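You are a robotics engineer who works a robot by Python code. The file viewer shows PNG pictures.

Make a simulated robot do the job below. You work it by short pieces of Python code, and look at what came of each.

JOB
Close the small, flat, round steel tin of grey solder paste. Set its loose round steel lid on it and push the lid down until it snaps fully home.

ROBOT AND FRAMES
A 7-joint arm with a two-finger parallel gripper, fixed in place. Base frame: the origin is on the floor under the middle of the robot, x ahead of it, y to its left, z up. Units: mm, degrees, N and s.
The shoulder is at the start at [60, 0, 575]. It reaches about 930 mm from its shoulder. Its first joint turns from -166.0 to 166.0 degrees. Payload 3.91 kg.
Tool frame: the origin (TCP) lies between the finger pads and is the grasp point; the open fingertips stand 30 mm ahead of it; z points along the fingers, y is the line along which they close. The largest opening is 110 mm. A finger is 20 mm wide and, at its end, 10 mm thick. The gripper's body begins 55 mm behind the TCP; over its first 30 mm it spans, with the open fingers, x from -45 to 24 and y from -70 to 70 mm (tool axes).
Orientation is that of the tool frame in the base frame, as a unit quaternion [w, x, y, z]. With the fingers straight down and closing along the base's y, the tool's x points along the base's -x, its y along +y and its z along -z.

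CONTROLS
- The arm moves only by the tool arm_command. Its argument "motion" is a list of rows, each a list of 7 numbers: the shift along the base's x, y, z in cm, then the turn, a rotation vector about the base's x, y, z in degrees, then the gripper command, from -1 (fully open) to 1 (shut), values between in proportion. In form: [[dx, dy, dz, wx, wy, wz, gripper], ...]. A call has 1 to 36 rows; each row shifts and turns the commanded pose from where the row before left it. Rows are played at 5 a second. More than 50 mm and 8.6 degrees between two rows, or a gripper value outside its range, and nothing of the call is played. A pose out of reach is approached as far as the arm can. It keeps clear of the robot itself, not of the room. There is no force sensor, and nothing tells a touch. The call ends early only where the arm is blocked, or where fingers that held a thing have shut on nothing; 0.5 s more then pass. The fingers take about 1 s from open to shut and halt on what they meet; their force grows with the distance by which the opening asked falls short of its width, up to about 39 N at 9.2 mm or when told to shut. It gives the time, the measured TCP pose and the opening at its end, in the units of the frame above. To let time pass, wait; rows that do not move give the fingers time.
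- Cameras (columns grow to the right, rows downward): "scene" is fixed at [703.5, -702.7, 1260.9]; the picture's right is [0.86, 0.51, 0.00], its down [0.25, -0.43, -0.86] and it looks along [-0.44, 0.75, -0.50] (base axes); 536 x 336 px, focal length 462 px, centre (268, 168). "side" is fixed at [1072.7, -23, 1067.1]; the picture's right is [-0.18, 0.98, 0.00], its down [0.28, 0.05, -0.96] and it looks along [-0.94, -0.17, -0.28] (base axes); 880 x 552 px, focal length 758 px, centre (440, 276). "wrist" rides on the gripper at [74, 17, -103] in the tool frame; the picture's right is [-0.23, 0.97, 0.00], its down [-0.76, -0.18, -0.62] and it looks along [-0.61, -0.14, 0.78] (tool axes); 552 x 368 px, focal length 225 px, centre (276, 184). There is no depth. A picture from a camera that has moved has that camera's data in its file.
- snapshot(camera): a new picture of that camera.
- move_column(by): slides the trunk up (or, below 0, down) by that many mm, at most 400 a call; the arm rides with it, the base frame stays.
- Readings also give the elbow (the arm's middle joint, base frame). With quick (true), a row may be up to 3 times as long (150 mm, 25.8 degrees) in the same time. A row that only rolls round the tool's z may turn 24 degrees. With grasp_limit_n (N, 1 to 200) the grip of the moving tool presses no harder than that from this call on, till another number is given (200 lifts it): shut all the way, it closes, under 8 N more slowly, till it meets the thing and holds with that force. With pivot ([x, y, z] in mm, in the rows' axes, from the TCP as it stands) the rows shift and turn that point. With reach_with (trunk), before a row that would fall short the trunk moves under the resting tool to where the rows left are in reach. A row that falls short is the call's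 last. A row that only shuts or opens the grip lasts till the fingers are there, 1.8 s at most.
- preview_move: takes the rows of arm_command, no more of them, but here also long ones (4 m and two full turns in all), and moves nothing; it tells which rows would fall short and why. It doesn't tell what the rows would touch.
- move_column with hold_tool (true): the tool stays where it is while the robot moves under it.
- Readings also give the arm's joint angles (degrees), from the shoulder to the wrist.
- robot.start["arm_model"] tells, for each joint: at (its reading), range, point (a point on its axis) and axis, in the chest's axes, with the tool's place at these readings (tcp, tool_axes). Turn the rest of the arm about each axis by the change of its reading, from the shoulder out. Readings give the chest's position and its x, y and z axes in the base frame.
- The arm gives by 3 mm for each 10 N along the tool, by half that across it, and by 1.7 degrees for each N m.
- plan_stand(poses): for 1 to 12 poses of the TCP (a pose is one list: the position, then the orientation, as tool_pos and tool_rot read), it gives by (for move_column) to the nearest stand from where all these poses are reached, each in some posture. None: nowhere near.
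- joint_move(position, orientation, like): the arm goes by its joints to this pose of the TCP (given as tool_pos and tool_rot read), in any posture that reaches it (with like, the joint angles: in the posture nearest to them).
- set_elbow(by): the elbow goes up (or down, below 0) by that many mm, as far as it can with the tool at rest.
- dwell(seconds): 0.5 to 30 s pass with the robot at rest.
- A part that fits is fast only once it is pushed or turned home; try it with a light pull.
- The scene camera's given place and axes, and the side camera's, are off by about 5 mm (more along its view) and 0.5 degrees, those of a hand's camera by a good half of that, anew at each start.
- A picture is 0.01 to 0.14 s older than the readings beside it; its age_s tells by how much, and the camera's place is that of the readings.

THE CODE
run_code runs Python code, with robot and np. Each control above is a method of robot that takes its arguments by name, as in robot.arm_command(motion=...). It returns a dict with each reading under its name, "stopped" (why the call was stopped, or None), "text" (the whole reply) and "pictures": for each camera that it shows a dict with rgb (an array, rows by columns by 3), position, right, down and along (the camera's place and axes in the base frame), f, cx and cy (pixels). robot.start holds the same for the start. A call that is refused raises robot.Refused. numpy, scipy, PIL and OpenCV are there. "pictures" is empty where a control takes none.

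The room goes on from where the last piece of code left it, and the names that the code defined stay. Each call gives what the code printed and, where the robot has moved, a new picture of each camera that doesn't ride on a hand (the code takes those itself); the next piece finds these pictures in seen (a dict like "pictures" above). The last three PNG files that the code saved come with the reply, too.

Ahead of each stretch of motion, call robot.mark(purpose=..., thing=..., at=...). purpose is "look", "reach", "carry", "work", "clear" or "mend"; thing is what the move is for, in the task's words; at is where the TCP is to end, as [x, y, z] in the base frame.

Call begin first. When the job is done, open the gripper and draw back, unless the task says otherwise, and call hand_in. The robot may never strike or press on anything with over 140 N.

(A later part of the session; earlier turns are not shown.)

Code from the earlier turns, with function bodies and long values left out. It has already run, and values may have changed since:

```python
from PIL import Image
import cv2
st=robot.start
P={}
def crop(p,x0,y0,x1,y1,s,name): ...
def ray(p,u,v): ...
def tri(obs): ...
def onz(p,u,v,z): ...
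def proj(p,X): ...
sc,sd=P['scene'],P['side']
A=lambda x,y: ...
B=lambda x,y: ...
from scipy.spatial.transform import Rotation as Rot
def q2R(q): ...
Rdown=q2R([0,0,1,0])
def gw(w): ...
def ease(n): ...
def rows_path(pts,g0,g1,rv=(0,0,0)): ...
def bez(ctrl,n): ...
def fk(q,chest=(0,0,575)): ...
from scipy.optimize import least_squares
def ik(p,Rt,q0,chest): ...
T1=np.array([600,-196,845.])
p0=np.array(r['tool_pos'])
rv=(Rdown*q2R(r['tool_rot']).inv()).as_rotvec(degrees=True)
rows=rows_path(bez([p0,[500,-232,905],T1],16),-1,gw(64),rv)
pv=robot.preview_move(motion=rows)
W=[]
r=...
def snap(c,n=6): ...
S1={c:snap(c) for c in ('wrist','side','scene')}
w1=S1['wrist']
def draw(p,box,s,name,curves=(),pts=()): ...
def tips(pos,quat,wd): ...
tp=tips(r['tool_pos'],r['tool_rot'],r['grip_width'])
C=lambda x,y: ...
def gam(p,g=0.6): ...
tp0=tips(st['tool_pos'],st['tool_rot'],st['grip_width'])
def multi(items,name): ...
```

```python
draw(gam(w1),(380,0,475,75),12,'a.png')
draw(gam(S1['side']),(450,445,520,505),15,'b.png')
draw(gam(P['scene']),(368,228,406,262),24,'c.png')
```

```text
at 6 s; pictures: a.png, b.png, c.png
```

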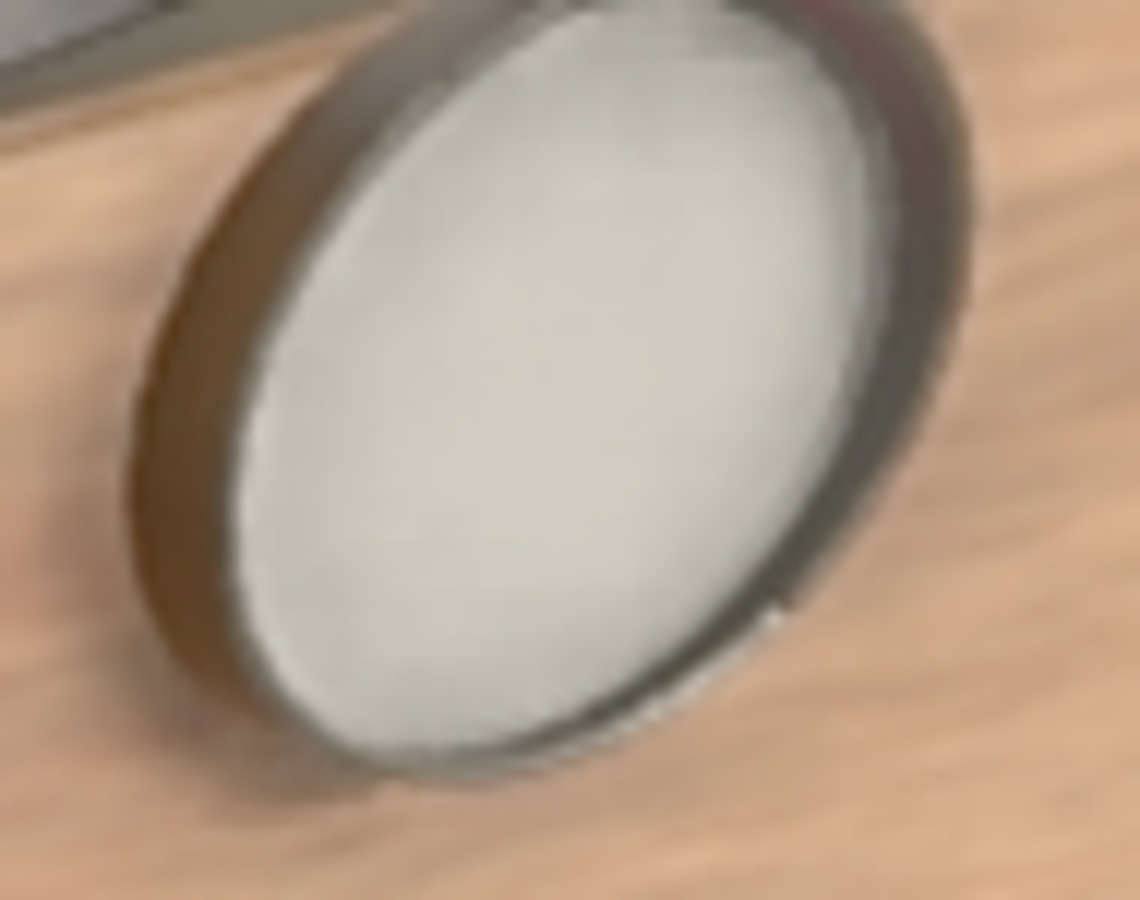

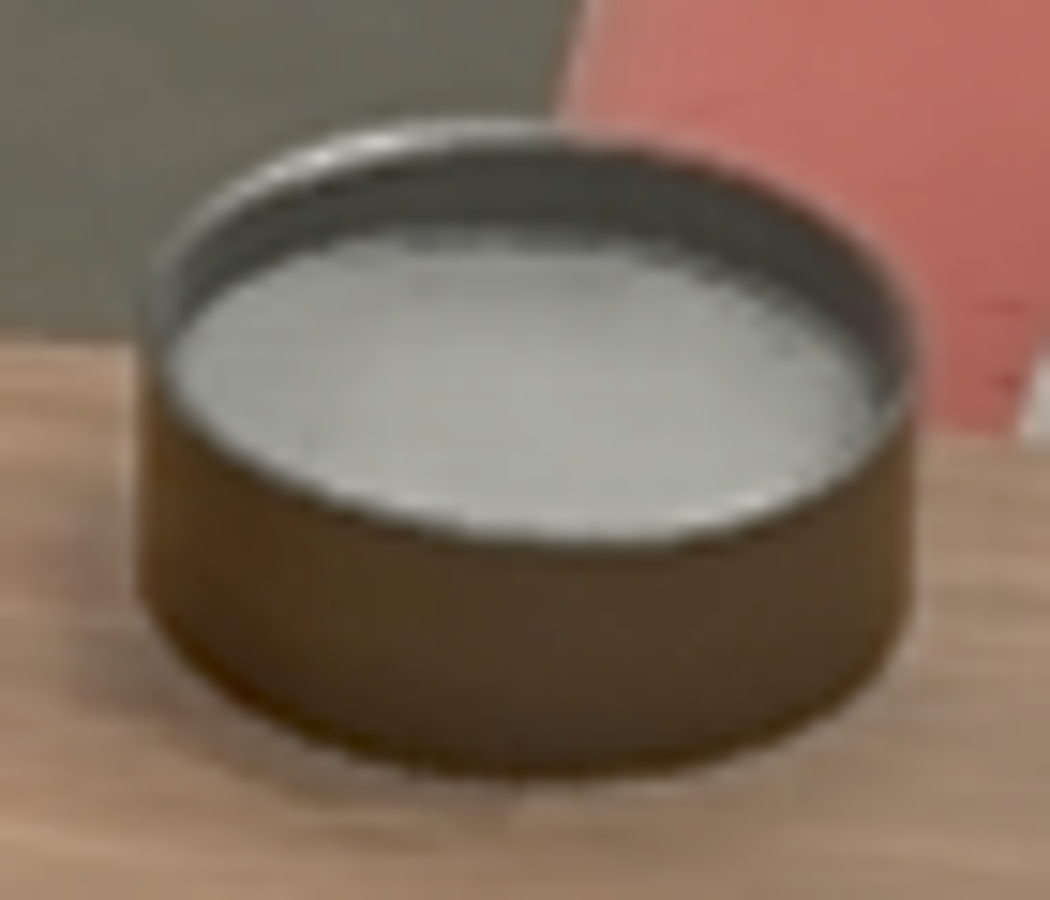

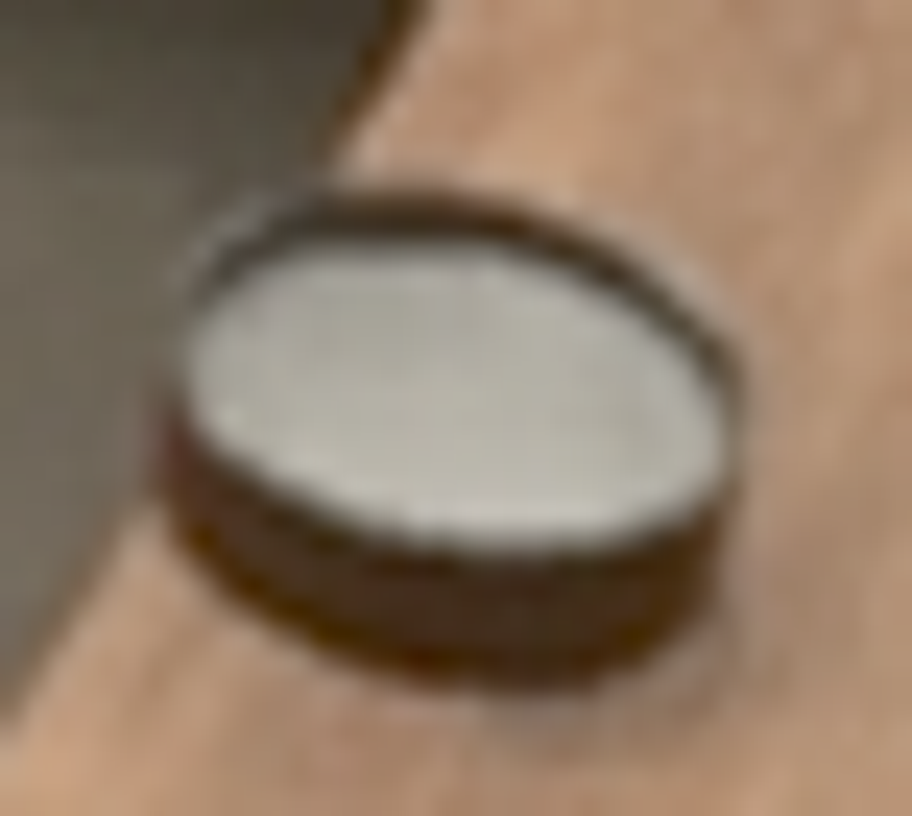

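```python
def px(x0,y0,s,pts): return np.array(pts,float)/s+[x0,y0]
for p,n in ((P['wrist'],'wrist'),(w1,'wrist'),(sc,'scene'),(sd,'side'),(S1['side'],'side'),(S1['scene'],'scene')): p['name']=n
r1=r
def corr(p,v):
    c=v[p['name']]
    M=np.array([p['right'],p['down'],p['along']]).T
    u,_,vt=np.linalg.svd(M);M=u@vt
    M2=M@Rot.from_rotvec(np.radians(c[3:6])).as_matrix()
    q=dict(p);q['position']=np.array(p['position'])+M@c[:3];q['right'],q['down'],q['along']=M2.T
    return q
th=np.linspace(0,2*np.pi,361)
def circ(x,y,z,R): return np.c_[x+R*np.cos(th),y+R*np.sin(th),np.full(len(th),z)]
def cres(p,uv,c,R,Rm=np.eye(3)):
    # signed pixel distance of points to a circle (centre c, normal Rm[:,2])
    def rad(uv):
        d=p['along']+np.outer((uv[:,0]-p['cx'])/p['f'],p['right'])+np.outer((uv[:,1]-p['cy'])/p['f'],p['down'])
        o=(p['position']-c)@Rm;d=d@Rm
        X=o+d*(-o[2]/d[:,2])[:,None];return np.hypot(X[:,0],X[:,1])
    r0=rad(uv);g=np.hypot(rad(uv+[.01,0])-r0,rad(uv+[0,.01])-r0)/.01
    return (r0-R)/g
def getc(v,k):
    o=v[k[:3]];return np.array([o[0],o[1],v['tz'][0]+(o[3] if k[3]=='T' else 0)]),o[2]
# finger obs: (pic, reading, sx, sy, uv, sigma)
FO=[]
for uv,sx,sy in ((px(160,140,10,[312,100]),1,-1),(px(160,140,10,[440,322]),-1,-1),(px(350,100,10,[125,124]),1,1),(px(350,100,10,[130,405]),-1,1)): FO.append((P['wrist'],st,sx,sy,uv,.6))
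for uv,sx,sy in ((px(190,130,10,[338,128]),1,-1),(px(190,130,10,[441,366]),-1,-1),(px(310,105,10,[148,158]),1,1),(px(310,105,10,[172,425]),-1,1)): FO.append((w1,r1,sx,sy,uv,.6 if (sx,sy)!=(-1,1) else 1.5))
for uv,sx,sy in ((px(230,330,6,[279,492]),-1,-1),(px(230,330,6,[336,428]),1,-1),(px(230,330,6,[806,538]),-1,1)): FO.append((sd,r1,sx,sy,uv,.8))
for uv,sx,sy in ((px(235,165,5,[124,205]),-1,-1),(px(235,165,5,[156,191]),1,-1),(px(235,165,5,[581,223]),-1,1)): FO.append((sd,st,sx,sy,uv,.8))
for uv,sx,sy in ((px(55,150,6,[204,403]),-1,-1),(px(55,150,6,[500,163]),1,1),(px(55,150,6,[553,181]),-1,1)): FO.append((sc,st,sx,sy,uv,1))
# outer finger points in the scene camera: (pic, reading, tool xyz, uv, sigma)
TO=[(sc,r1,[0,-41.3,29.3],px(350,230,10,[286,543]),.6)]
CO=[(w1,'tinT',px(380,0,12,[[925,30],[962,110],[974,200],[960,320],[905,460],[810,592],[680,708],[560,768],[450,786]]),.4),
    (w1,'tinB',px(380,0,12,[[300,105],[230,190],[170,300],[133,410],[127,500],[143,600]]),.4),
    (sd,'tinT',px(450,445,15,[[480,118],[330,143],[210,205],[150,280],[650,132],[790,188],[880,260],[921,350]]),.4),
    (sd,'tinB',px(450,445,15,[[142,595],[200,672],[300,738],[420,772],[550,782],[680,770],[790,730],[870,670],[912,600]]),.4),
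    (sc,'tinT',px(368,228,24,[[400,182],[520,200],[630,250],[720,335],[745,410],[270,198],[195,260]]),.4),
    (sc,'tinB',px(368,228,24,[[170,530],[240,610],[350,670],[480,695],[600,685],[690,630]]),.4),
    (w1,'lidT',px(180,80,6,[[620,104],[478,240],[766,238],[620,378],[520,340],[722,338]]),.4),
    (w1,'lidB',px(180,80,6,[[620,89],[530,123],[712,124]]),.5),
    (sc,'lidT',px(350,230,10,[[385,577],[259,660],[552,708],[430,794],[320,757],[500,618]]),.3),
    (sc,'lidB',px(350,230,10,[[425,828],[310,787],[520,795]]),.4),
    (sd,'lidT',px(280,430,5,[[260,223],[170,238],[340,238],[383,280]]),.5)]
PO=[('pen',sc,px(340,210,8,[686,314]),1),('pen',sd,px(280,430,5,[1183,487]),1),('pen',w1,px(0,0,2,[897,204]),1)]
V={'wrist':np.zeros(6),'side':np.zeros(6),'scene':np.zeros(6),'tz':np.array([748.]),'tin':np.array([568,-80,20,14.]),'lid':np.array([611,-190,21.5,6.]),'pad':np.array([9,29.5]),'pen':np.array([625,-51,753.])}
EXTRA=[]
def unpack(x):
    v={};i=0
    for k in V: v[k]=x[i:i+len(V[k])];i+=len(V[k])
    return v
def resid(v):
    R=[v['wrist']/[2,2,2.5,.25,.25,.25],v['side']/[4,4,6,.4,.4,.4],v['scene']/[4,4,6,.4,.4,.4],(v['pad']-[9,29.7])/[1,.3]]
    for p,rr,sx,sy,uv,s in FO:
        X=q2R(rr['tool_rot']).apply([sx*v['pad'][0],sy*rr['grip_width']/2,v['pad'][1]])+rr['tool_pos']
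        R.append((proj(corr(p,v),X)-uv)/s)
    for p,rr,t_,uv,s in TO:
        R.append((proj(corr(p,v),q2R(rr['tool_rot']).apply(t_)+rr['tool_pos'])-uv)/s)
    for p,k,uv,s in CO: R.append(cres(corr(p,v),uv,*getc(v,k))/s)
    for k,p,uv,s in PO: R.append((proj(corr(p,v),v[k])-uv)/s)
    for f in EXTRA: R.append(f(v))
    return R
def solve(show=True):
    global V
    s=least_squares(lambda x:np.concatenate(resid(unpack(x))),np.concatenate(list(V.values())),loss='soft_l1',f_scale=2)
    sig=unpack(np.sqrt(np.diag(np.linalg.pinv(s.jac.T@s.jac))));V=unpack(s.x)
    for k in V: print(k,V[k].round(2),sig[k].round(2))
    if show: print([round(float(np.sqrt(np.mean(a**2))),1) for a in resid(V)])
solve()
```

```text
wrist [ 0.33  3.19  4.41 -0.01 -0.2   0.12] [0.68 0.65 0.62 0.22 0.22 0.17]
side [-0.43  4.58  3.   -0.08 -0.03  0.03] [1.65 1.73 2.32 0.15 0.13 0.18]
scene [-0.71 -2.09  4.36 -0.27 -0.03 -0.44] [2.45 2.44 1.47 0.2  0.18 0.13]
tz [751.15] [0.65]
tin [569.21 -81.26  19.54  13.62] [0.43 0.54 0.14 0.31]
lid [ 610.65 -190.85   21.06    6.65] [0.35 0.32 0.13 0.4 ]
pad [ 9.22 29.72] [0.23 0.29]
pen [626.87 -52.13 755.27] [0.85 0.86 0.97]
[1.0, 0.5, 0.6, 0.2, 2.1, 2.4, 2.0, 1.8, 3.3, 3.1, 1.5, 0.9, 0.8, 0.9, 0.1, 0.5, 0.3, 0.7, 0.3, 0.3, 0.2, 0.4, 0.3, 0.4, 0.9, 0.4, 0.5, 0.6, 0.3, 0.5, 0.6, 0.5, 0.4, 0.1, 0.6, 0.5]
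at 6 s; pictures: none, as the robot has not moved
```

```python
print([a.round(1) for a in resid(V)[4:12]])
V['pad']=np.array([9,29.7,0.5])
def resid(v):
    R=[v['wrist']/[2,2,2.5,.25,.25,.25],v['side']/[4,4,6,.4,.4,.4],v['scene']/[4,4,6,.4,.4,.4],(v['pad']-[9,29.7,0.3])/[1,.3,1]]
    for p,rr,sx,sy,uv,s in FO:
        X=q2R(rr['tool_rot']).apply([sx*v['pad'][0],sy*(rr['grip_width']/2+v['pad'][2]),v['pad'][1]])+rr['tool_pos']
        R.append((proj(corr(p,v),X)-uv)/s)
    for p,rr,t_,uv,s in TO:
        R.append((proj(corr(p,v),q2R(rr['tool_rot']).apply(t_)+rr['tool_pos'])-uv)/s)
    for p,k,uv,s in CO: R.append(cres(corr(p,v),uv,*getc(v,k))/s)
    for k,p,uv,s in PO: R.append((proj(corr(p,v),v[k])-uv)/s)
    for f in EXTRA: R.append(f(v))
    return R
solve()
print([a.round(1) for a in resid(V)[4:12]])
for p,rr in((P['wrist'],st),(w1,r1)):
    Ri=q2R(rr['tool_rot']).inv();print(Ri.apply(p['position']-rr['tool_pos']),Ri.apply(p['along']),Ri.apply(p['right']))
```

```text
[array([-1.1,  2.7]), array([-2.5,  2.3]), array([-1.7,  2.2]), array([-2.4,  1. ]), array([ 4.3, -2. ]), array([ 3.2, -3.1]), array([ 1.2, -1.7]), array([ 0.7, -1. ])]
wrist [ 0.81  3.2   2.79 -0.11 -0.33  0.12] [0.76 0.67 0.79 0.23 0.25 0.17]
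side [ 0.36  1.91 -1.33 -0.26 -0.04 -0.  ] [1.67 1.87 2.56 0.15 0.13 0.17]
scene [-1.24 -0.18  3.15 -0.09  0.01 -0.41] [2.46 2.41 1.51 0.2  0.19 0.13]
tz [750.76] [0.65]
tin [569.04 -80.26  19.71  13.63] [0.44 0.61 0.15 0.32]
lid [ 610.75 -190.74   21.19    6.67] [0.35 0.33 0.14 0.39]
pad [ 9.32 29.71  0.87] [0.23 0.29 0.25]
pen [627.1  -50.96 754.94] [0.85 0.92 0.97]
[1.0, 0.3, 0.5, 0.4, 2.5, 2.8, 1.7, 1.4, 2.2, 2.3, 2.1, 1.1, 0.3, 0.4, 0.7, 0.2, 0.1, 0.1, 0.5, 0.2, 0.3, 0.2, 0.3, 0.4, 0.9, 0.4, 0.5, 0.6, 0.3, 0.5, 0.6, 0.5, 0.2, 0.0, 0.4, 0.4]
[array([-2. ,  2.9]), array([-3.2,  2.4]), array([-1.2,  2. ]), array([-1.9,  0.8]), array([ 2.6, -1.6]), array([ 1.7, -2.8]), array([ 2.2, -2. ]), array([ 1.1, -1.1])]
[  75.15886492   18.74697076 -101.88810584] [-0.60565045 -0.14254905  0.7827986 ] [-2.29746432e-01  9.73242964e-01 -4.89396532e-04]
[  74.420167     16.60672233 -103.12233278] [-0.60580849 -0.1426695   0.78279551] [-0.22780534  0.97369822  0.00118058]
at 6 s; pictures: none, as the robot has not moved
```

```python
CT=np.array([74.2,17,-103.])
al=np.array([-0.6057,-0.1426,0.7828]);al/=np.linalg.norm(al);ri=np.cross([0,0,-1.],al);ri/=np.linalg.norm(ri);MT=np.array([ri,np.cross(al,ri),al]).T
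print(MT.T)
POSE={}
def addpose(k,rr,wp):
    rr['k']=k;wp['k']=k
    M=np.array([wp['right'],wp['down'],wp['along']]).T
    Rc=Rot.from_matrix(M@MT.T);Rr=q2R(rr['tool_rot'])
    pc=wp['position']-Rc.apply(CT)
    print(k,'pos',rr['tool_pos'],pc.round(1),'rot',(Rr*Rdown.inv()).as_rotvec(degrees=True).round(2),(Rc*Rdown.inv()).as_rotvec(degrees=True).round(2))
    POSE[k]=((pc+rr['tool_pos'])/2,Rot.concatenate([Rc,Rr]).mean());V[k]=np.zeros(6)
def tool(k,v): return POSE[k][0]+v[k][:3],Rot.from_rotvec(np.radians(v[k][3:]))*POSE[k][1]
def corr(p,v):
    c=v[p['name']]
    if p['name']=='wrist':
        t_,R_=tool(p['k'],v);M=R_.as_matrix()@MT;o=t_+R_.apply(CT)
    else:
        M=np.array([p['right'],p['down'],p['along']]).T;u,_,vt=np.linalg.svd(M);M=u@vt;o=np.array(p['position'])
    M2=M@Rot.from_rotvec(np.radians(c[3:6])).as_matrix()
    q=dict(p);q['position']=o+M@c[:3];q['right'],q['down'],q['along']=M2.T
    return q
addpose('p0',st,P['wrist']);addpose('p1',r1,w1)
def resid(v):
    R=[v['wrist']/[2,2,2.5,.25,.25,.25],v['side']/[4,4,6,.4,.4,.4],v['scene']/[4,4,6,.4,.4,.4],(v['pad']-[9,29.7,0.3])/[1,.3,1]]
    for p,rr,sx,sy,uv,s in FO:
        t_,R_=tool(rr['k'],v)
        X=R_.apply([sx*v['pad'][0],sy*(rr['grip_width']/2+v['pad'][2]),v['pad'][1]])+t_
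        R.append((proj(corr(p,v),X)-uv)/s)
    for p,rr,x_,uv,s in TO:
        t_,R_=tool(rr['k'],v);R.append((proj(corr(p,v),R_.apply(x_)+t_)-uv)/s)
    for p,k,uv,s in CO: R.append(cres(corr(p,v),uv,*getc(v,k))/s)
    for k,p,uv,s in PO: R.append((proj(corr(p,v),v[k])-uv)/s)
    for k in POSE: R.append(v[k]/[.7,.7,.7,.1,.1,.1])
    for f in EXTRA: R.append(f(v))
    return R
solve()
cw=corr(w1,V)
print('pen end',onz(cw,*px(180,80,6,[770,316]),755),onz(cw,*px(180,80,6,[865,294]),755),'brush',onz(cw,*px(180,80,6,[272,285]),755),onz(cw,*px(180,80,6,[240,233]),755))
```

```text
[[-0.22916473  0.97338765  0.        ]
 [-0.7619743  -0.17939167 -0.62226505]
 [-0.60570512 -0.14260121  0.78280662]]
p0 pos [233.3, -335.3, 918.3] [ 232.3 -333.6  917.2] rot [-0.11 -0.11  0.11] [-0.09 -0.12  0.08]
p1 pos [600.4, -194.0, 846.1] [ 600.2 -194.4  846.2] rot [0.11 0.34 0.  ] [0.05 0.36 0.08]
wrist [ 0.9   2.17  2.72 -0.15 -0.16  0.02] [0.65 0.65 0.79 0.23 0.22 0.14]
side [-0.77  1.06 -2.77 -0.31  0.11 -0.15] [2.12 2.18 2.89 0.17 0.16 0.18]
scene [-0.43  0.34  3.93 -0.04 -0.06 -0.44] [2.47 2.47 2.05 0.2  0.18 0.17]
tz [750.31] [0.96]
tin [568.39 -79.36  19.68  13.79] [0.79 0.9  0.15 0.32]
lid [ 610.31 -189.76   21.17    6.62] [0.76 0.71 0.14 0.4 ]
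pad [ 9.51 29.74  0.69] [0.16 0.29 0.24]
pen [626.4  -49.98 754.54] [1.11 1.17 1.22]
p0 [-0.09 -0.16  0.11  0.   -0.    0.01] [0.68 0.66 0.67 0.1  0.1  0.1 ]
p1 [ 0.07  0.15 -0.05 -0.02 -0.01 -0.02] [0.67 0.64 0.64 0.1  0.1  0.1 ]
[0.7, 0.4, 0.5, 0.4, 0.5, 0.5, 0.8, 0.2, 0.3, 0.3, 0.6, 0.0, 0.4, 0.7, 0.4, 0.3, 0.3, 0.3, 0.4, 0.2, 0.3, 0.4, 0.3, 0.3, 0.8, 0.4, 0.5, 0.7, 0.5, 0.3, 0.5, 0.5, 0.4, 0.0, 0.6, 0.6, 0.1, 0.2]
pen end [ 626.77175239 -169.60448786  755.        ] [ 626.49856625 -154.93663898  755.        ] brush [ 604.25959598 -242.76591937  755.        ] [ 595.42454866 -244.38676624  755.        ]
at 6 s; pictures: none, as the robot has not moved
```

```python
robot.mark(purpose="reach",thing="round steel lid",at=[610.3,-189.8,781.6])
t1,R1=tool('p1',V)
T2=np.array([610.3,-189.8,794.])
rows=rows_path(bez([t1,[610.3,-189.8,820],T2],6),gw(64),gw(56),(Rdown*R1.inv()).as_rotvec(degrees=True))
r2=robot.arm_command(motion=rows);print(r2['text'])
def snapall():
    S={c:snap(c,4) for c in ('wrist','side','scene')}
    for c in S:S[c]['name']=c
    return S
S2=snapall();w2=S2['wrist'];addpose('p2',r2,w2)
def circs(v,ks=('lidT','lidB','tinT','tinB')): return [circ(*getc(v,k)[0],getc(v,k)[1]) for k in ks]
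draw(corr(w2,V),(0,0,552,260),2,'a.png',circs(V))
draw(gam(w2),(210,100,350,200),9,'b.png')
```

```text
t: 7.5
tool_pos: [610.7, -190.4, 794.5]
tool_rot: [-0.001, 0.001, 1.0, -0.001]
grip_width: 55.0
joint angles: [21.2, 34.0, 4.5, 48.7, -2.6, 97.2, -17.7]
elbow: [283.9, -83.6, 919.9]
joints allow a turn about the tool's z of: [200.0, -170.0]
trunk travel left (down, up): [-185.0, 5.0]
chest position: [2.5, 1.0, 630.2]
chest axes: [[1.0, 0.0, -0.0027], [0.0, 1.0, 0.0001], [0.0027, -0.0001, 1.0]]
p2 pos [610.7, -190.4, 794.5] [ 609.9 -189.7  793.7] rot [-0.11  0.11 -0.11] [-0.04 -0.06  0.03]
at 8 s; pictures: scene, side, a.png, b.png
```

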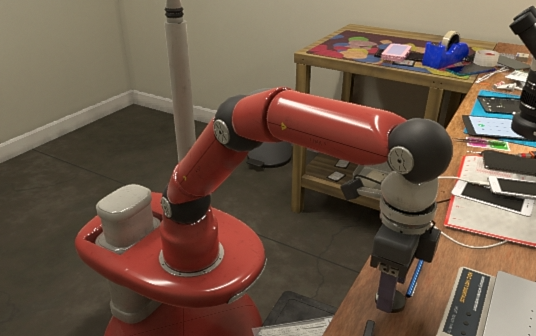

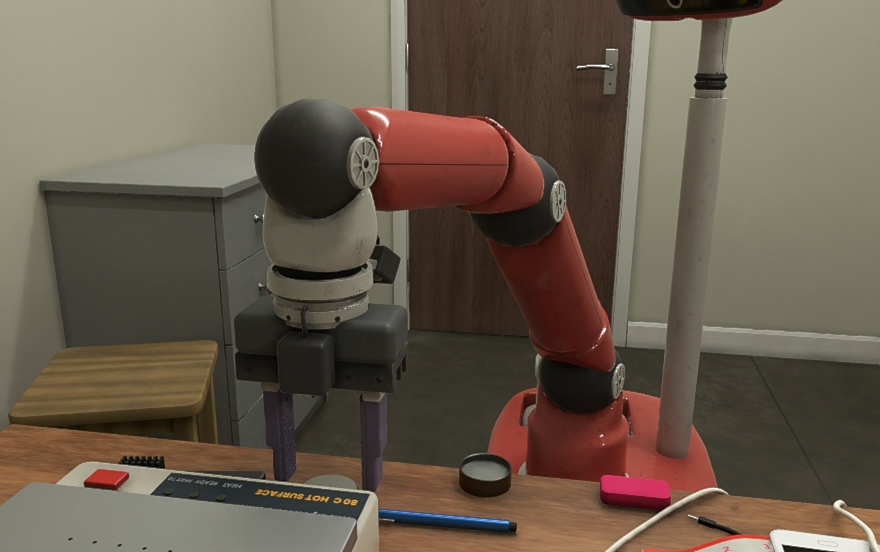

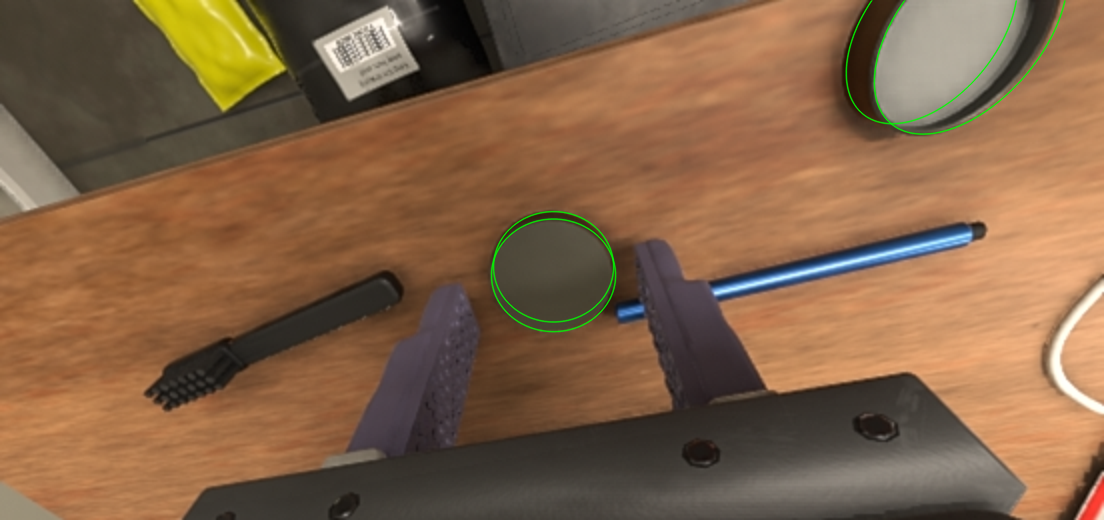

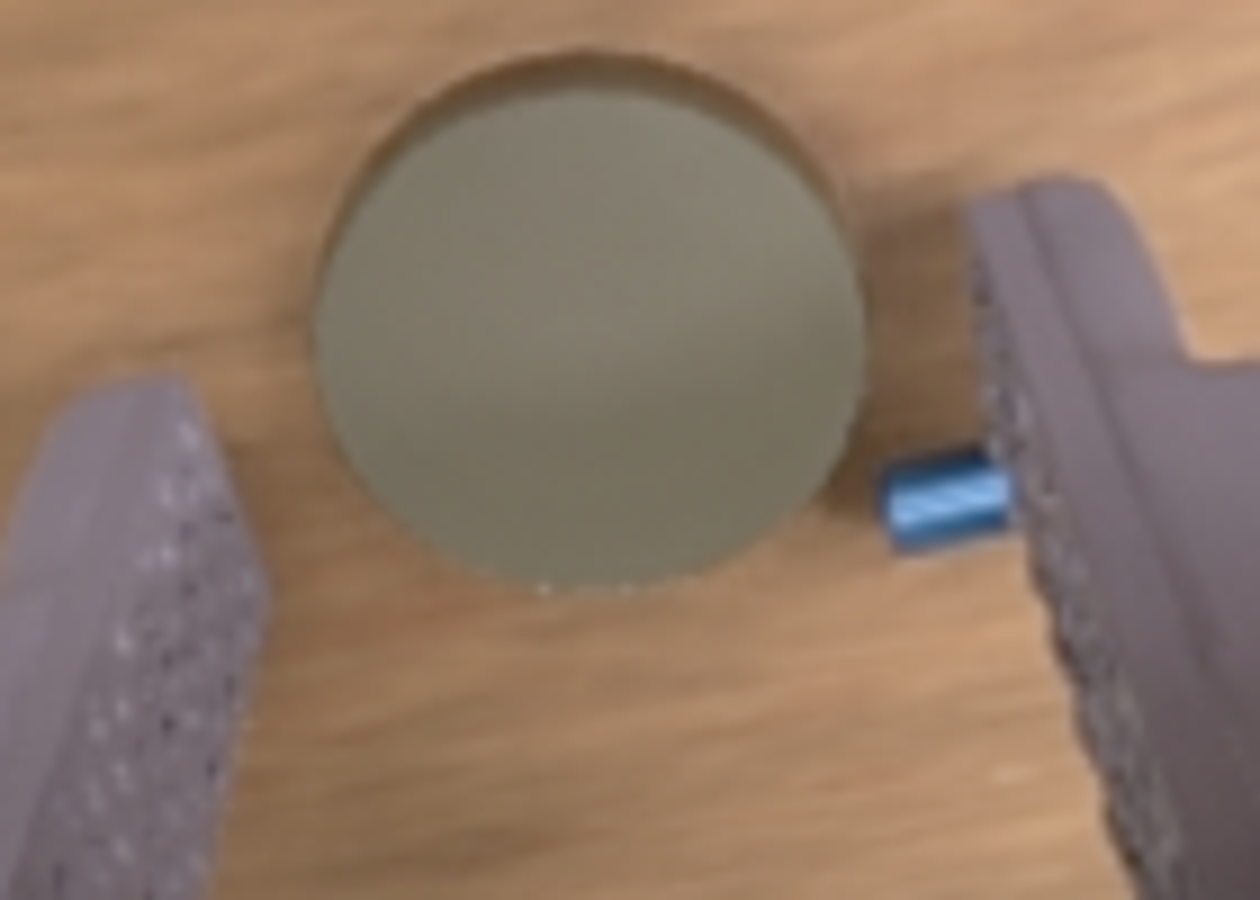

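```python
CO+= [(w2,'lidT',px(210,100,9,[[590,88],[314,340],[868,338],[590,594],[400,527],[780,528],[420,141],[760,139]]),.3),
      (w2,'lidB',px(210,100,9,[[590,49],[440,90],[740,90]]),.4)]
PO.append(('pen',w2,px(0,0,2,[986,229]),1))
for uv,sx,sy in ((px(210,100,9,[180,372]),1,-1),(px(210,100,9,[272,590]),-1,-1),(px(210,100,9,[968,203]),1,1)): FO.append((w2,r2,sx,sy,uv,.6))
def ortho(p,xs,ys,z):
    X,Y=np.meshgrid(xs,ys,indexing='ij');uv=proj(p,np.stack([X,Y,np.full(X.shape,z)],-1))-0.5
    g=cv2.cvtColor(p['rgb'],cv2.COLOR_RGB2GRAY).astype(np.float32)
    o=cv2.remap(g,uv[...,0].astype(np.float32),uv[...,1].astype(np.float32),cv2.INTER_CUBIC)
    return cv2.GaussianBlur(o,(0,0),1.5)-cv2.GaussianBlur(o,(0,0),8)
def tmatch(pa,pb,cs,h=12):
    a,b=corr(pa,V),corr(pb,V);z=V['tz'][0];out=[]
    for x,y in cs:
        g=np.arange(-h-3,h+3.01,.5)
        ia=ortho(a,x+g,y+g,z)[6:-6,6:-6];ib=ortho(b,x+g,y+g,z)
        m=cv2.matchTemplate(ib,ia,cv2.TM_CCOEFF_NORMED);i,j=np.unravel_index(m.argmax(),m.shape)
        if m.max()<.85 or min(i,j)==0 or max(i,j)==12: continue
        di=.5*(m[i-1,j]-m[i+1,j])/(m[i-1,j]-2*m[i,j]+m[i+1,j]);dj=.5*(m[i,j-1]-m[i,j+1])/(m[i,j-1]-2*m[i,j]+m[i,j+1])
        out.append(np.r_[proj(a,[x,y,z]),proj(b,[x+(i+di-6)*.5,y+(j+dj-6)*.5,z])])
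    out=np.array(out);print(len(out),'matches')
    def f(v):
        a,b=corr(pa,v),corr(pb,v)
        return np.concatenate([(proj(b,onz(a,m[0],m[1],v['tz'][0]))-m[2:])/.4 for m in out])
    return f
cs=[(568,y) for y in range(-330,-125,25)]+[(603,y) for y in(-125,-100,-75,-50)]+[(655,y) for y in(-320,-295,-270,-195,-110,-85,-60,-35)]+[(685,y) for y in(-330,-300,-200,-90,-60,-30)]
EXTRA.append(tmatch(w1,w2,cs))
d12=T2-t1
EXTRA.append(lambda v:(tool('p2',v)[0]-tool('p1',v)[0]-d12)/.7)
solve()
print(tool('p2',V)[0],(tool('p2',V)[1]*Rdown.inv()).as_rotvec(degrees=True))
```

```text
18 matches
wrist [ 1.08  1.98  2.62 -0.21 -0.23 -0.02] [0.57 0.6  0.71 0.22 0.19 0.13]
side [-0.48  0.83 -3.38 -0.36  0.09 -0.01] [1.96 2.09 2.5  0.17 0.15 0.16]
scene [-0.28 -0.05  3.59 -0.09 -0.07 -0.38] [2.42 2.4  1.87 0.19 0.18 0.16]
tz [749.8] [0.74]
tin [568.54 -79.62  19.69  13.86] [0.6  0.71 0.15 0.32]
lid [ 610.45 -190.16   21.21    7.02] [0.55 0.51 0.11 0.32]
pad [ 9.56 29.73  0.77] [0.14 0.29 0.2 ]
pen [626.36 -49.93 754.07] [0.84 0.96 0.97]
p0 [-0.14 -0.18  0.12 -0.   -0.    0.  ] [0.68 0.65 0.66 0.1  0.1  0.1 ]
p1 [ 0.18 -0.13 -0.13 -0.03  0.02 -0.04] [0.5  0.49 0.48 0.08 0.09 0.07]
p2 [-0.06  0.29  0.05 -0.01 -0.03  0.01] [0.5  0.5  0.5  0.08 0.09 0.07]
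[0.8, 0.5, 0.5, 0.4, 0.4, 0.5, 1.0, 0.2, 0.2, 0.2, 0.4, 0.1, 0.5, 0.7, 0.3, 0.2, 0.2, 0.3, 0.5, 0.2, 0.4, 0.5, 0.5, 0.5, 0.3, 0.3, 0.3, 0.8, 0.4, 0.5, 0.8, 0.5, 0.4, 0.7, 0.5, 0.5, 0.6, 0.9, 0.2, 0.9, 0.3, 0.5, 0.2, 0.3, 0.2, 0.8, 0.3]
[ 610.24025357 -189.78232616  794.13940478] [-0.08629811 -0.00095744 -0.03037595]
at 8 s; pictures: none, as the robot has not moved
```

```python
t2,R2=tool('p2',V)
T3=np.array([610.45,-190.1,781.3])
robot.mark(purpose="reach",thing="round steel lid",at=T3.tolist())
rows=rows_path(bez([t2,T3],3),gw(56),gw(56))+[[0,0,0,0,0,0,1]]
r3=robot.arm_command(motion=rows,grasp_limit_n=25);print(r3['text'])
S3=snapall();w3=S3['wrist'];addpose('p3',r3,w3)
draw(corr(w3,V),(0,0,552,260),2,'a.png',circs(V))
draw(gam(w3),(210,100,350,200),9,'b.png')
draw(gam(S3['scene']),(360,270,430,336),12,'c.png')
```

```text
t: 9.3
tool_pos: [609.3, -190.0, 782.4]
tool_rot: [0.001, 0.001, 1.0, 0.001]
grip_width: 45.2
joint angles: [21.5, 33.4, 4.6, 51.9, -2.3, 94.6, -17.8]
elbow: [281.5, -84.1, 921.8]
joints allow a turn about the tool's z of: [200.0, -170.0]
trunk travel left (down, up): [-185.0, 5.0]
chest position: [2.5, 1.0, 630.3]
chest axes: [[1.0, 0.0, -0.0026], [0.0, 1.0, 0.0001], [0.0026, -0.0001, 1.0]]
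p3 pos [609.3, -190.0, 782.4] [ 610.1 -190.8  781.1] rot [ 0.11 -0.11 -0.11] [ 0.13 -0.27  0.12]
at 9 s; pictures: scene, side, a.png, b.png, c.png
```

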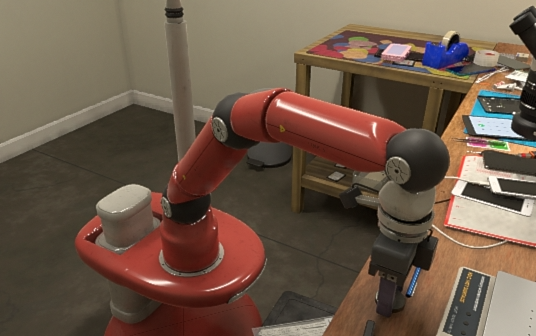

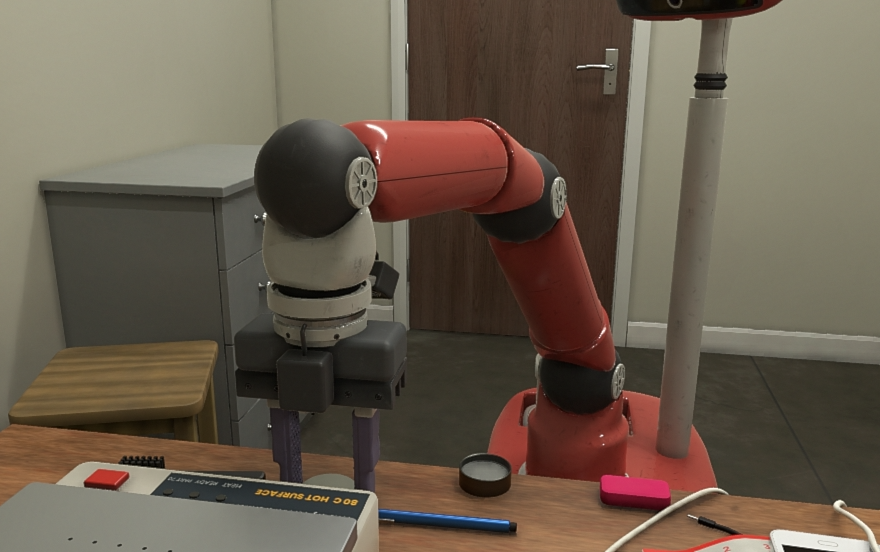

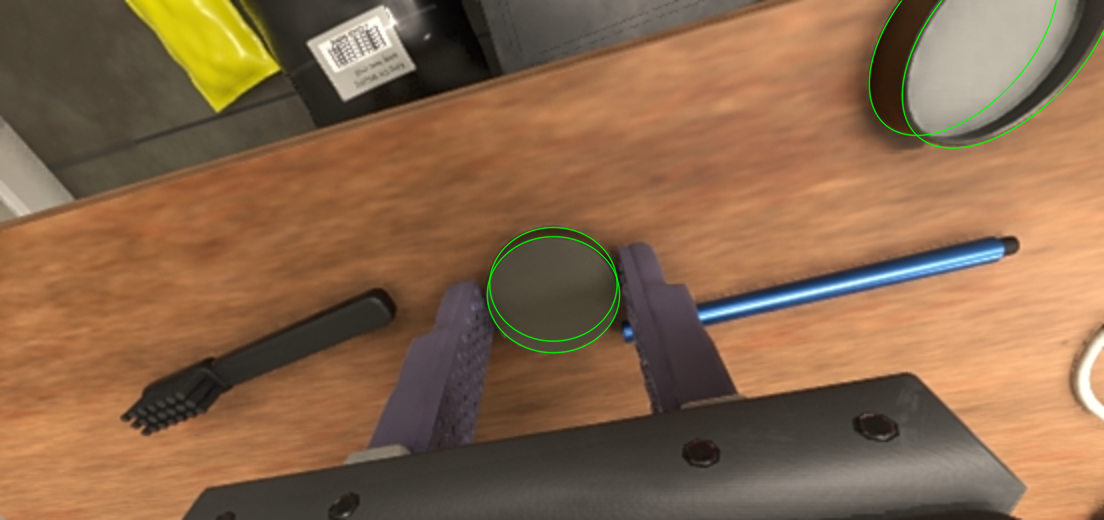

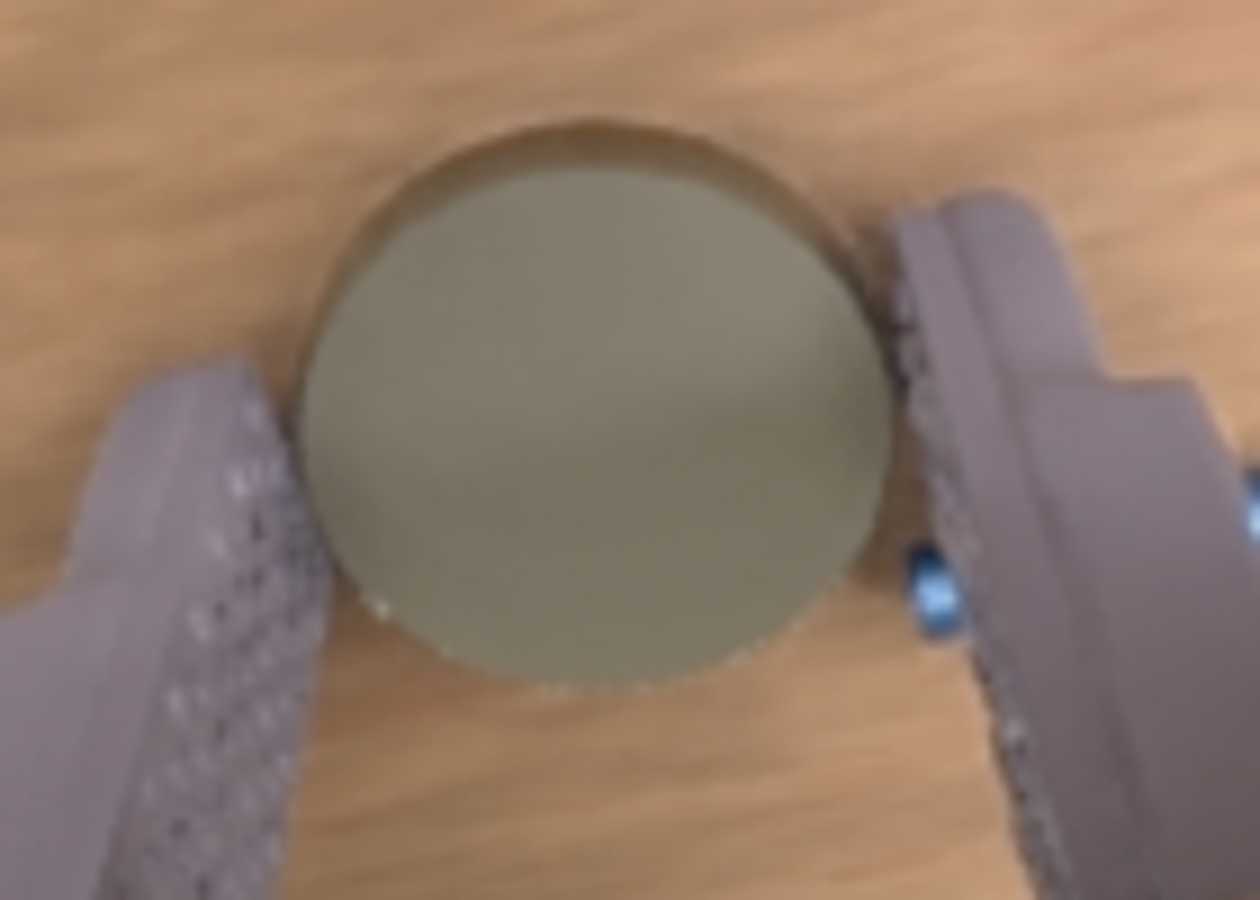

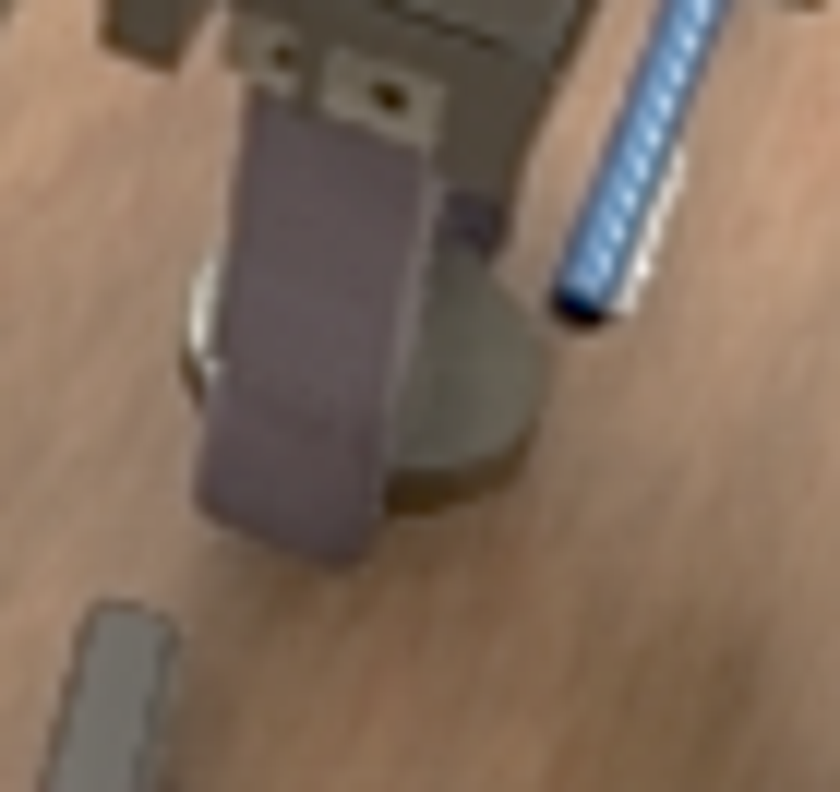

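```python
r3b=robot.dwell(seconds=0.5);print(r3b['text'])
S3b=snapall();w3b=S3b['wrist']
print({k:v for k,v in w3b.items() if k not in('rgb','r')})
draw(gam(w3b),(210,100,350,200),9,'b.png')
```

```text
t: 9.8
tool_pos: [609.4, -189.9, 782.2]
tool_rot: [0.001, 0.001, 1.0, 0.001]
grip_width: 45.2
joint angles: [21.5, 33.4, 4.6, 51.9, -2.3, 94.6, -17.8]
elbow: [281.5, -84.1, 921.8]
trunk travel left (down, up): [-185.0, 5.0]
chest position: [2.5, 0.9, 630.2]
chest axes: [[1.0, 0.0, -0.0027], [0.0, 1.0, 0.0001], [0.0027, -0.0001, 1.0]]
{'position': array([ 535.7, -174.1,  883.6]), 'right': array([0.227 , 0.9738, 0.0032]), 'down': array([ 0.7599, -0.1792,  0.6248]), 'along': array([ 0.609 , -0.1394, -0.7808]), 'f': 225.3, 'cx': 276.0, 'cy': 184.0, 'age_s': 0.017, 'name': 'wrist'}
at 10 s; pictures: scene, side, b.png
```

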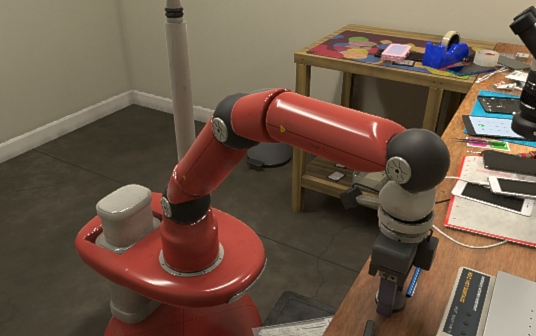

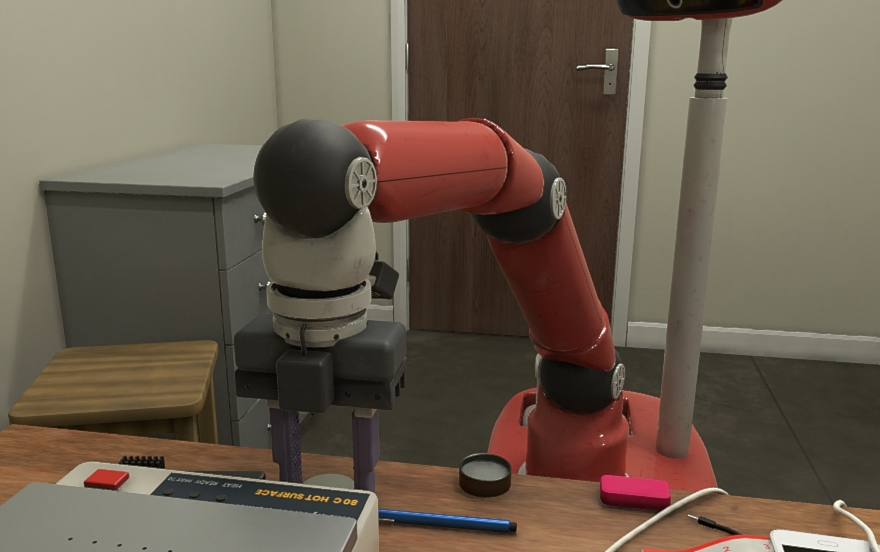

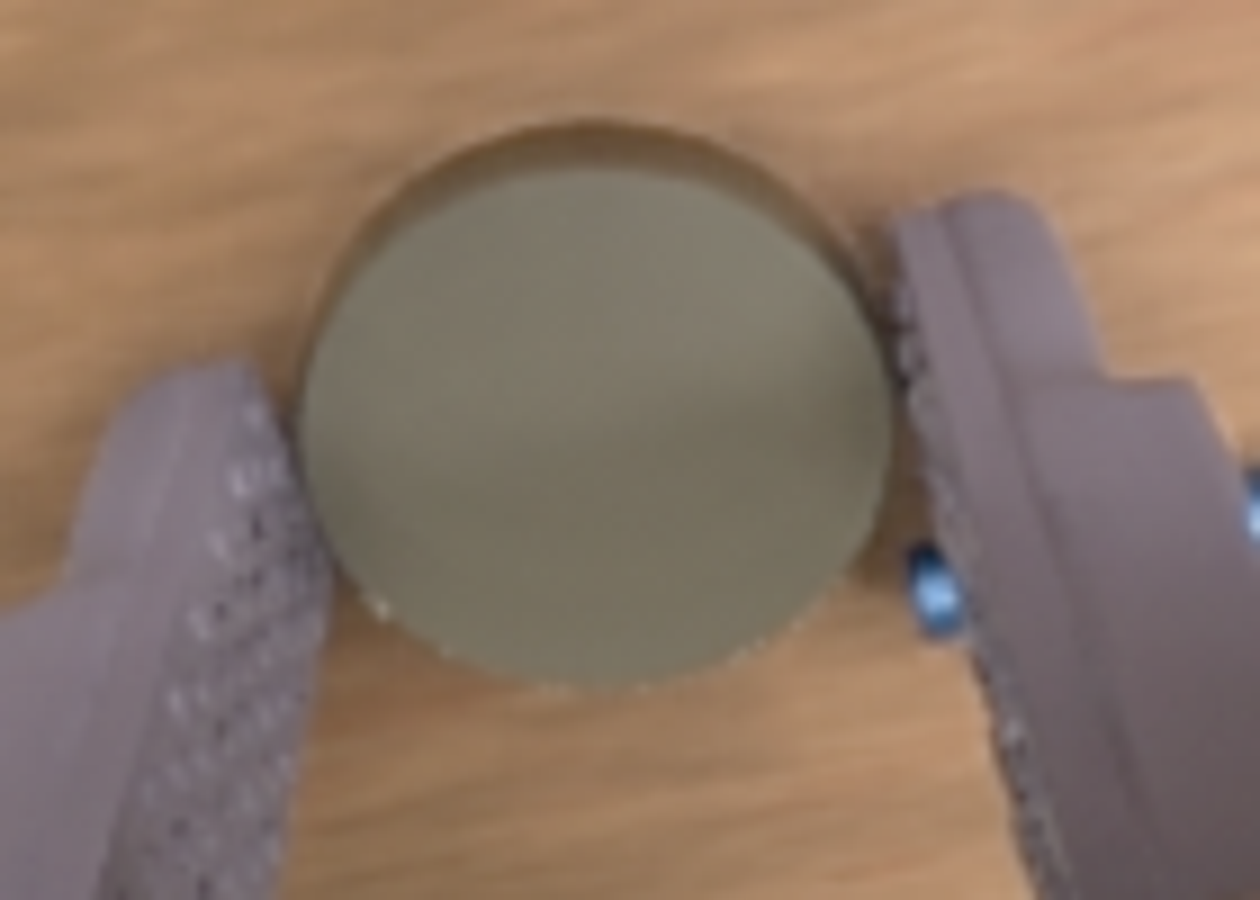

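```python
CO+= [(w3,'lidT',px(210,100,9,[[595,168],[300,430],[893,425],[600,690],[400,622],[800,618],[420,219],[780,222]]),.5),
      (w3,'lidB',px(210,100,9,[[595,119],[440,160],[750,160]]),.6)]
PO.append(('pen',w3,px(0,0,2,[1019,244]),1))
for uv,sx,sy in ((px(210,100,9,[246,356]),1,-1),(px(210,100,9,[334,572]),-1,-1),(px(210,100,9,[893,218]),1,1)): FO.append((w3,r3,sx,sy,uv,.6))
EXTRA.append(tmatch(w2,w3,cs))
solve(False)
t3,R3=tool('p3',V);print(t3,(R3*Rdown.inv()).as_rotvec(degrees=True))
print('lid in tool',R3.inv().apply(getc(V,'lidB')[0]-t3))
d=np.r_[V['tin'][:2]-V['lid'][:2],V['tin'][3]+6]
T4=t3+d;print(T4)
robot.mark(purpose="carry",thing="round steel lid",at=[float(T4[0]),float(T4[1]),float(T4[2]-7)])
rows=rows_path(bez([t3,t3+[0,0,45],T4+[0,0,30],T4],12),1,1)
r4=robot.arm_command(motion=rows);print(r4['text'])
S4=snapall();w4=S4['wrist'];addpose('p4',r4,w4)
draw(gam(w4),(210,90,350,190),9,'a.png')
draw(gam(S4['side']),(435,420,535,505),12,'b.png')
draw(gam(S4['scene']),(360,210,420,270),14,'c.png')
```

```text
18 matches
wrist [ 1.11  1.96  2.76 -0.22 -0.24 -0.04] [0.53 0.59 0.68 0.21 0.18 0.12]
side [-0.14  0.66 -3.22 -0.37  0.07  0.03] [1.9  2.07 2.38 0.17 0.15 0.16]
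scene [-0.03 -0.39  3.77 -0.12 -0.09 -0.39] [2.41 2.38 1.82 0.19 0.18 0.15]
tz [749.73] [0.66]
tin [568.47 -79.64  19.67  13.88] [0.53 0.63 0.14 0.32]
lid [ 610.43 -190.2    21.17    7.24] [0.46 0.43 0.1  0.3 ]
pad [ 9.56 29.73  0.73] [0.13 0.29 0.18]
pen [626.15 -49.8  754.05] [0.73 0.87 0.88]
p0 [-0.15 -0.14  0.12 -0.01 -0.    0.  ] [0.68 0.65 0.66 0.1  0.1  0.1 ]
p1 [ 0.11 -0.08 -0.09 -0.02  0.02 -0.01] [0.43 0.42 0.41 0.08 0.09 0.06]
p2 [-0.13  0.33  0.07  0.01 -0.    0.04] [0.41 0.41 0.41 0.07 0.08 0.06]
p3 [ 0.15 -0.15 -0.08 -0.04 -0.03 -0.05] [0.42 0.41 0.42 0.07 0.09 0.06]
[ 609.85319981 -190.5553984   781.67847935] [ 0.08925984 -0.22427693 -0.04297928]
lid in tool [-0.45615428  0.30591837 31.95537528]
[567.89114486 -79.99032987 801.56257785]
t: 12.5
tool_pos: [566.6, -79.3, 801.2]
tool_rot: [0.001, 0.001, 1.0, 0.001]
grip_width: 45.2
joint angles: [13.3, 20.4, 6.2, 69.4, -2.0, 90.1, -7.4]
elbow: [224.9, -34.3, 967.1]
joints allow a turn about the tool's z of: [190.0, -200.0]
trunk travel left (down, up): [-185.0, 5.0]
chest position: [2.2, 1.4, 630.2]
chest axes: [[1.0, 0.0, -0.0023], [0.0, 1.0, -0.0006], [0.0023, 0.0006, 1.0]]
p4 pos [566.6, -79.3, 801.2] [566.6 -79.8 801.5] rot [ 0.11 -0.11 -0.11] [ 0.11 -0.15 -0.05]
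at 13 s; pictures: scene, side, a.png, b.png, c.png
```

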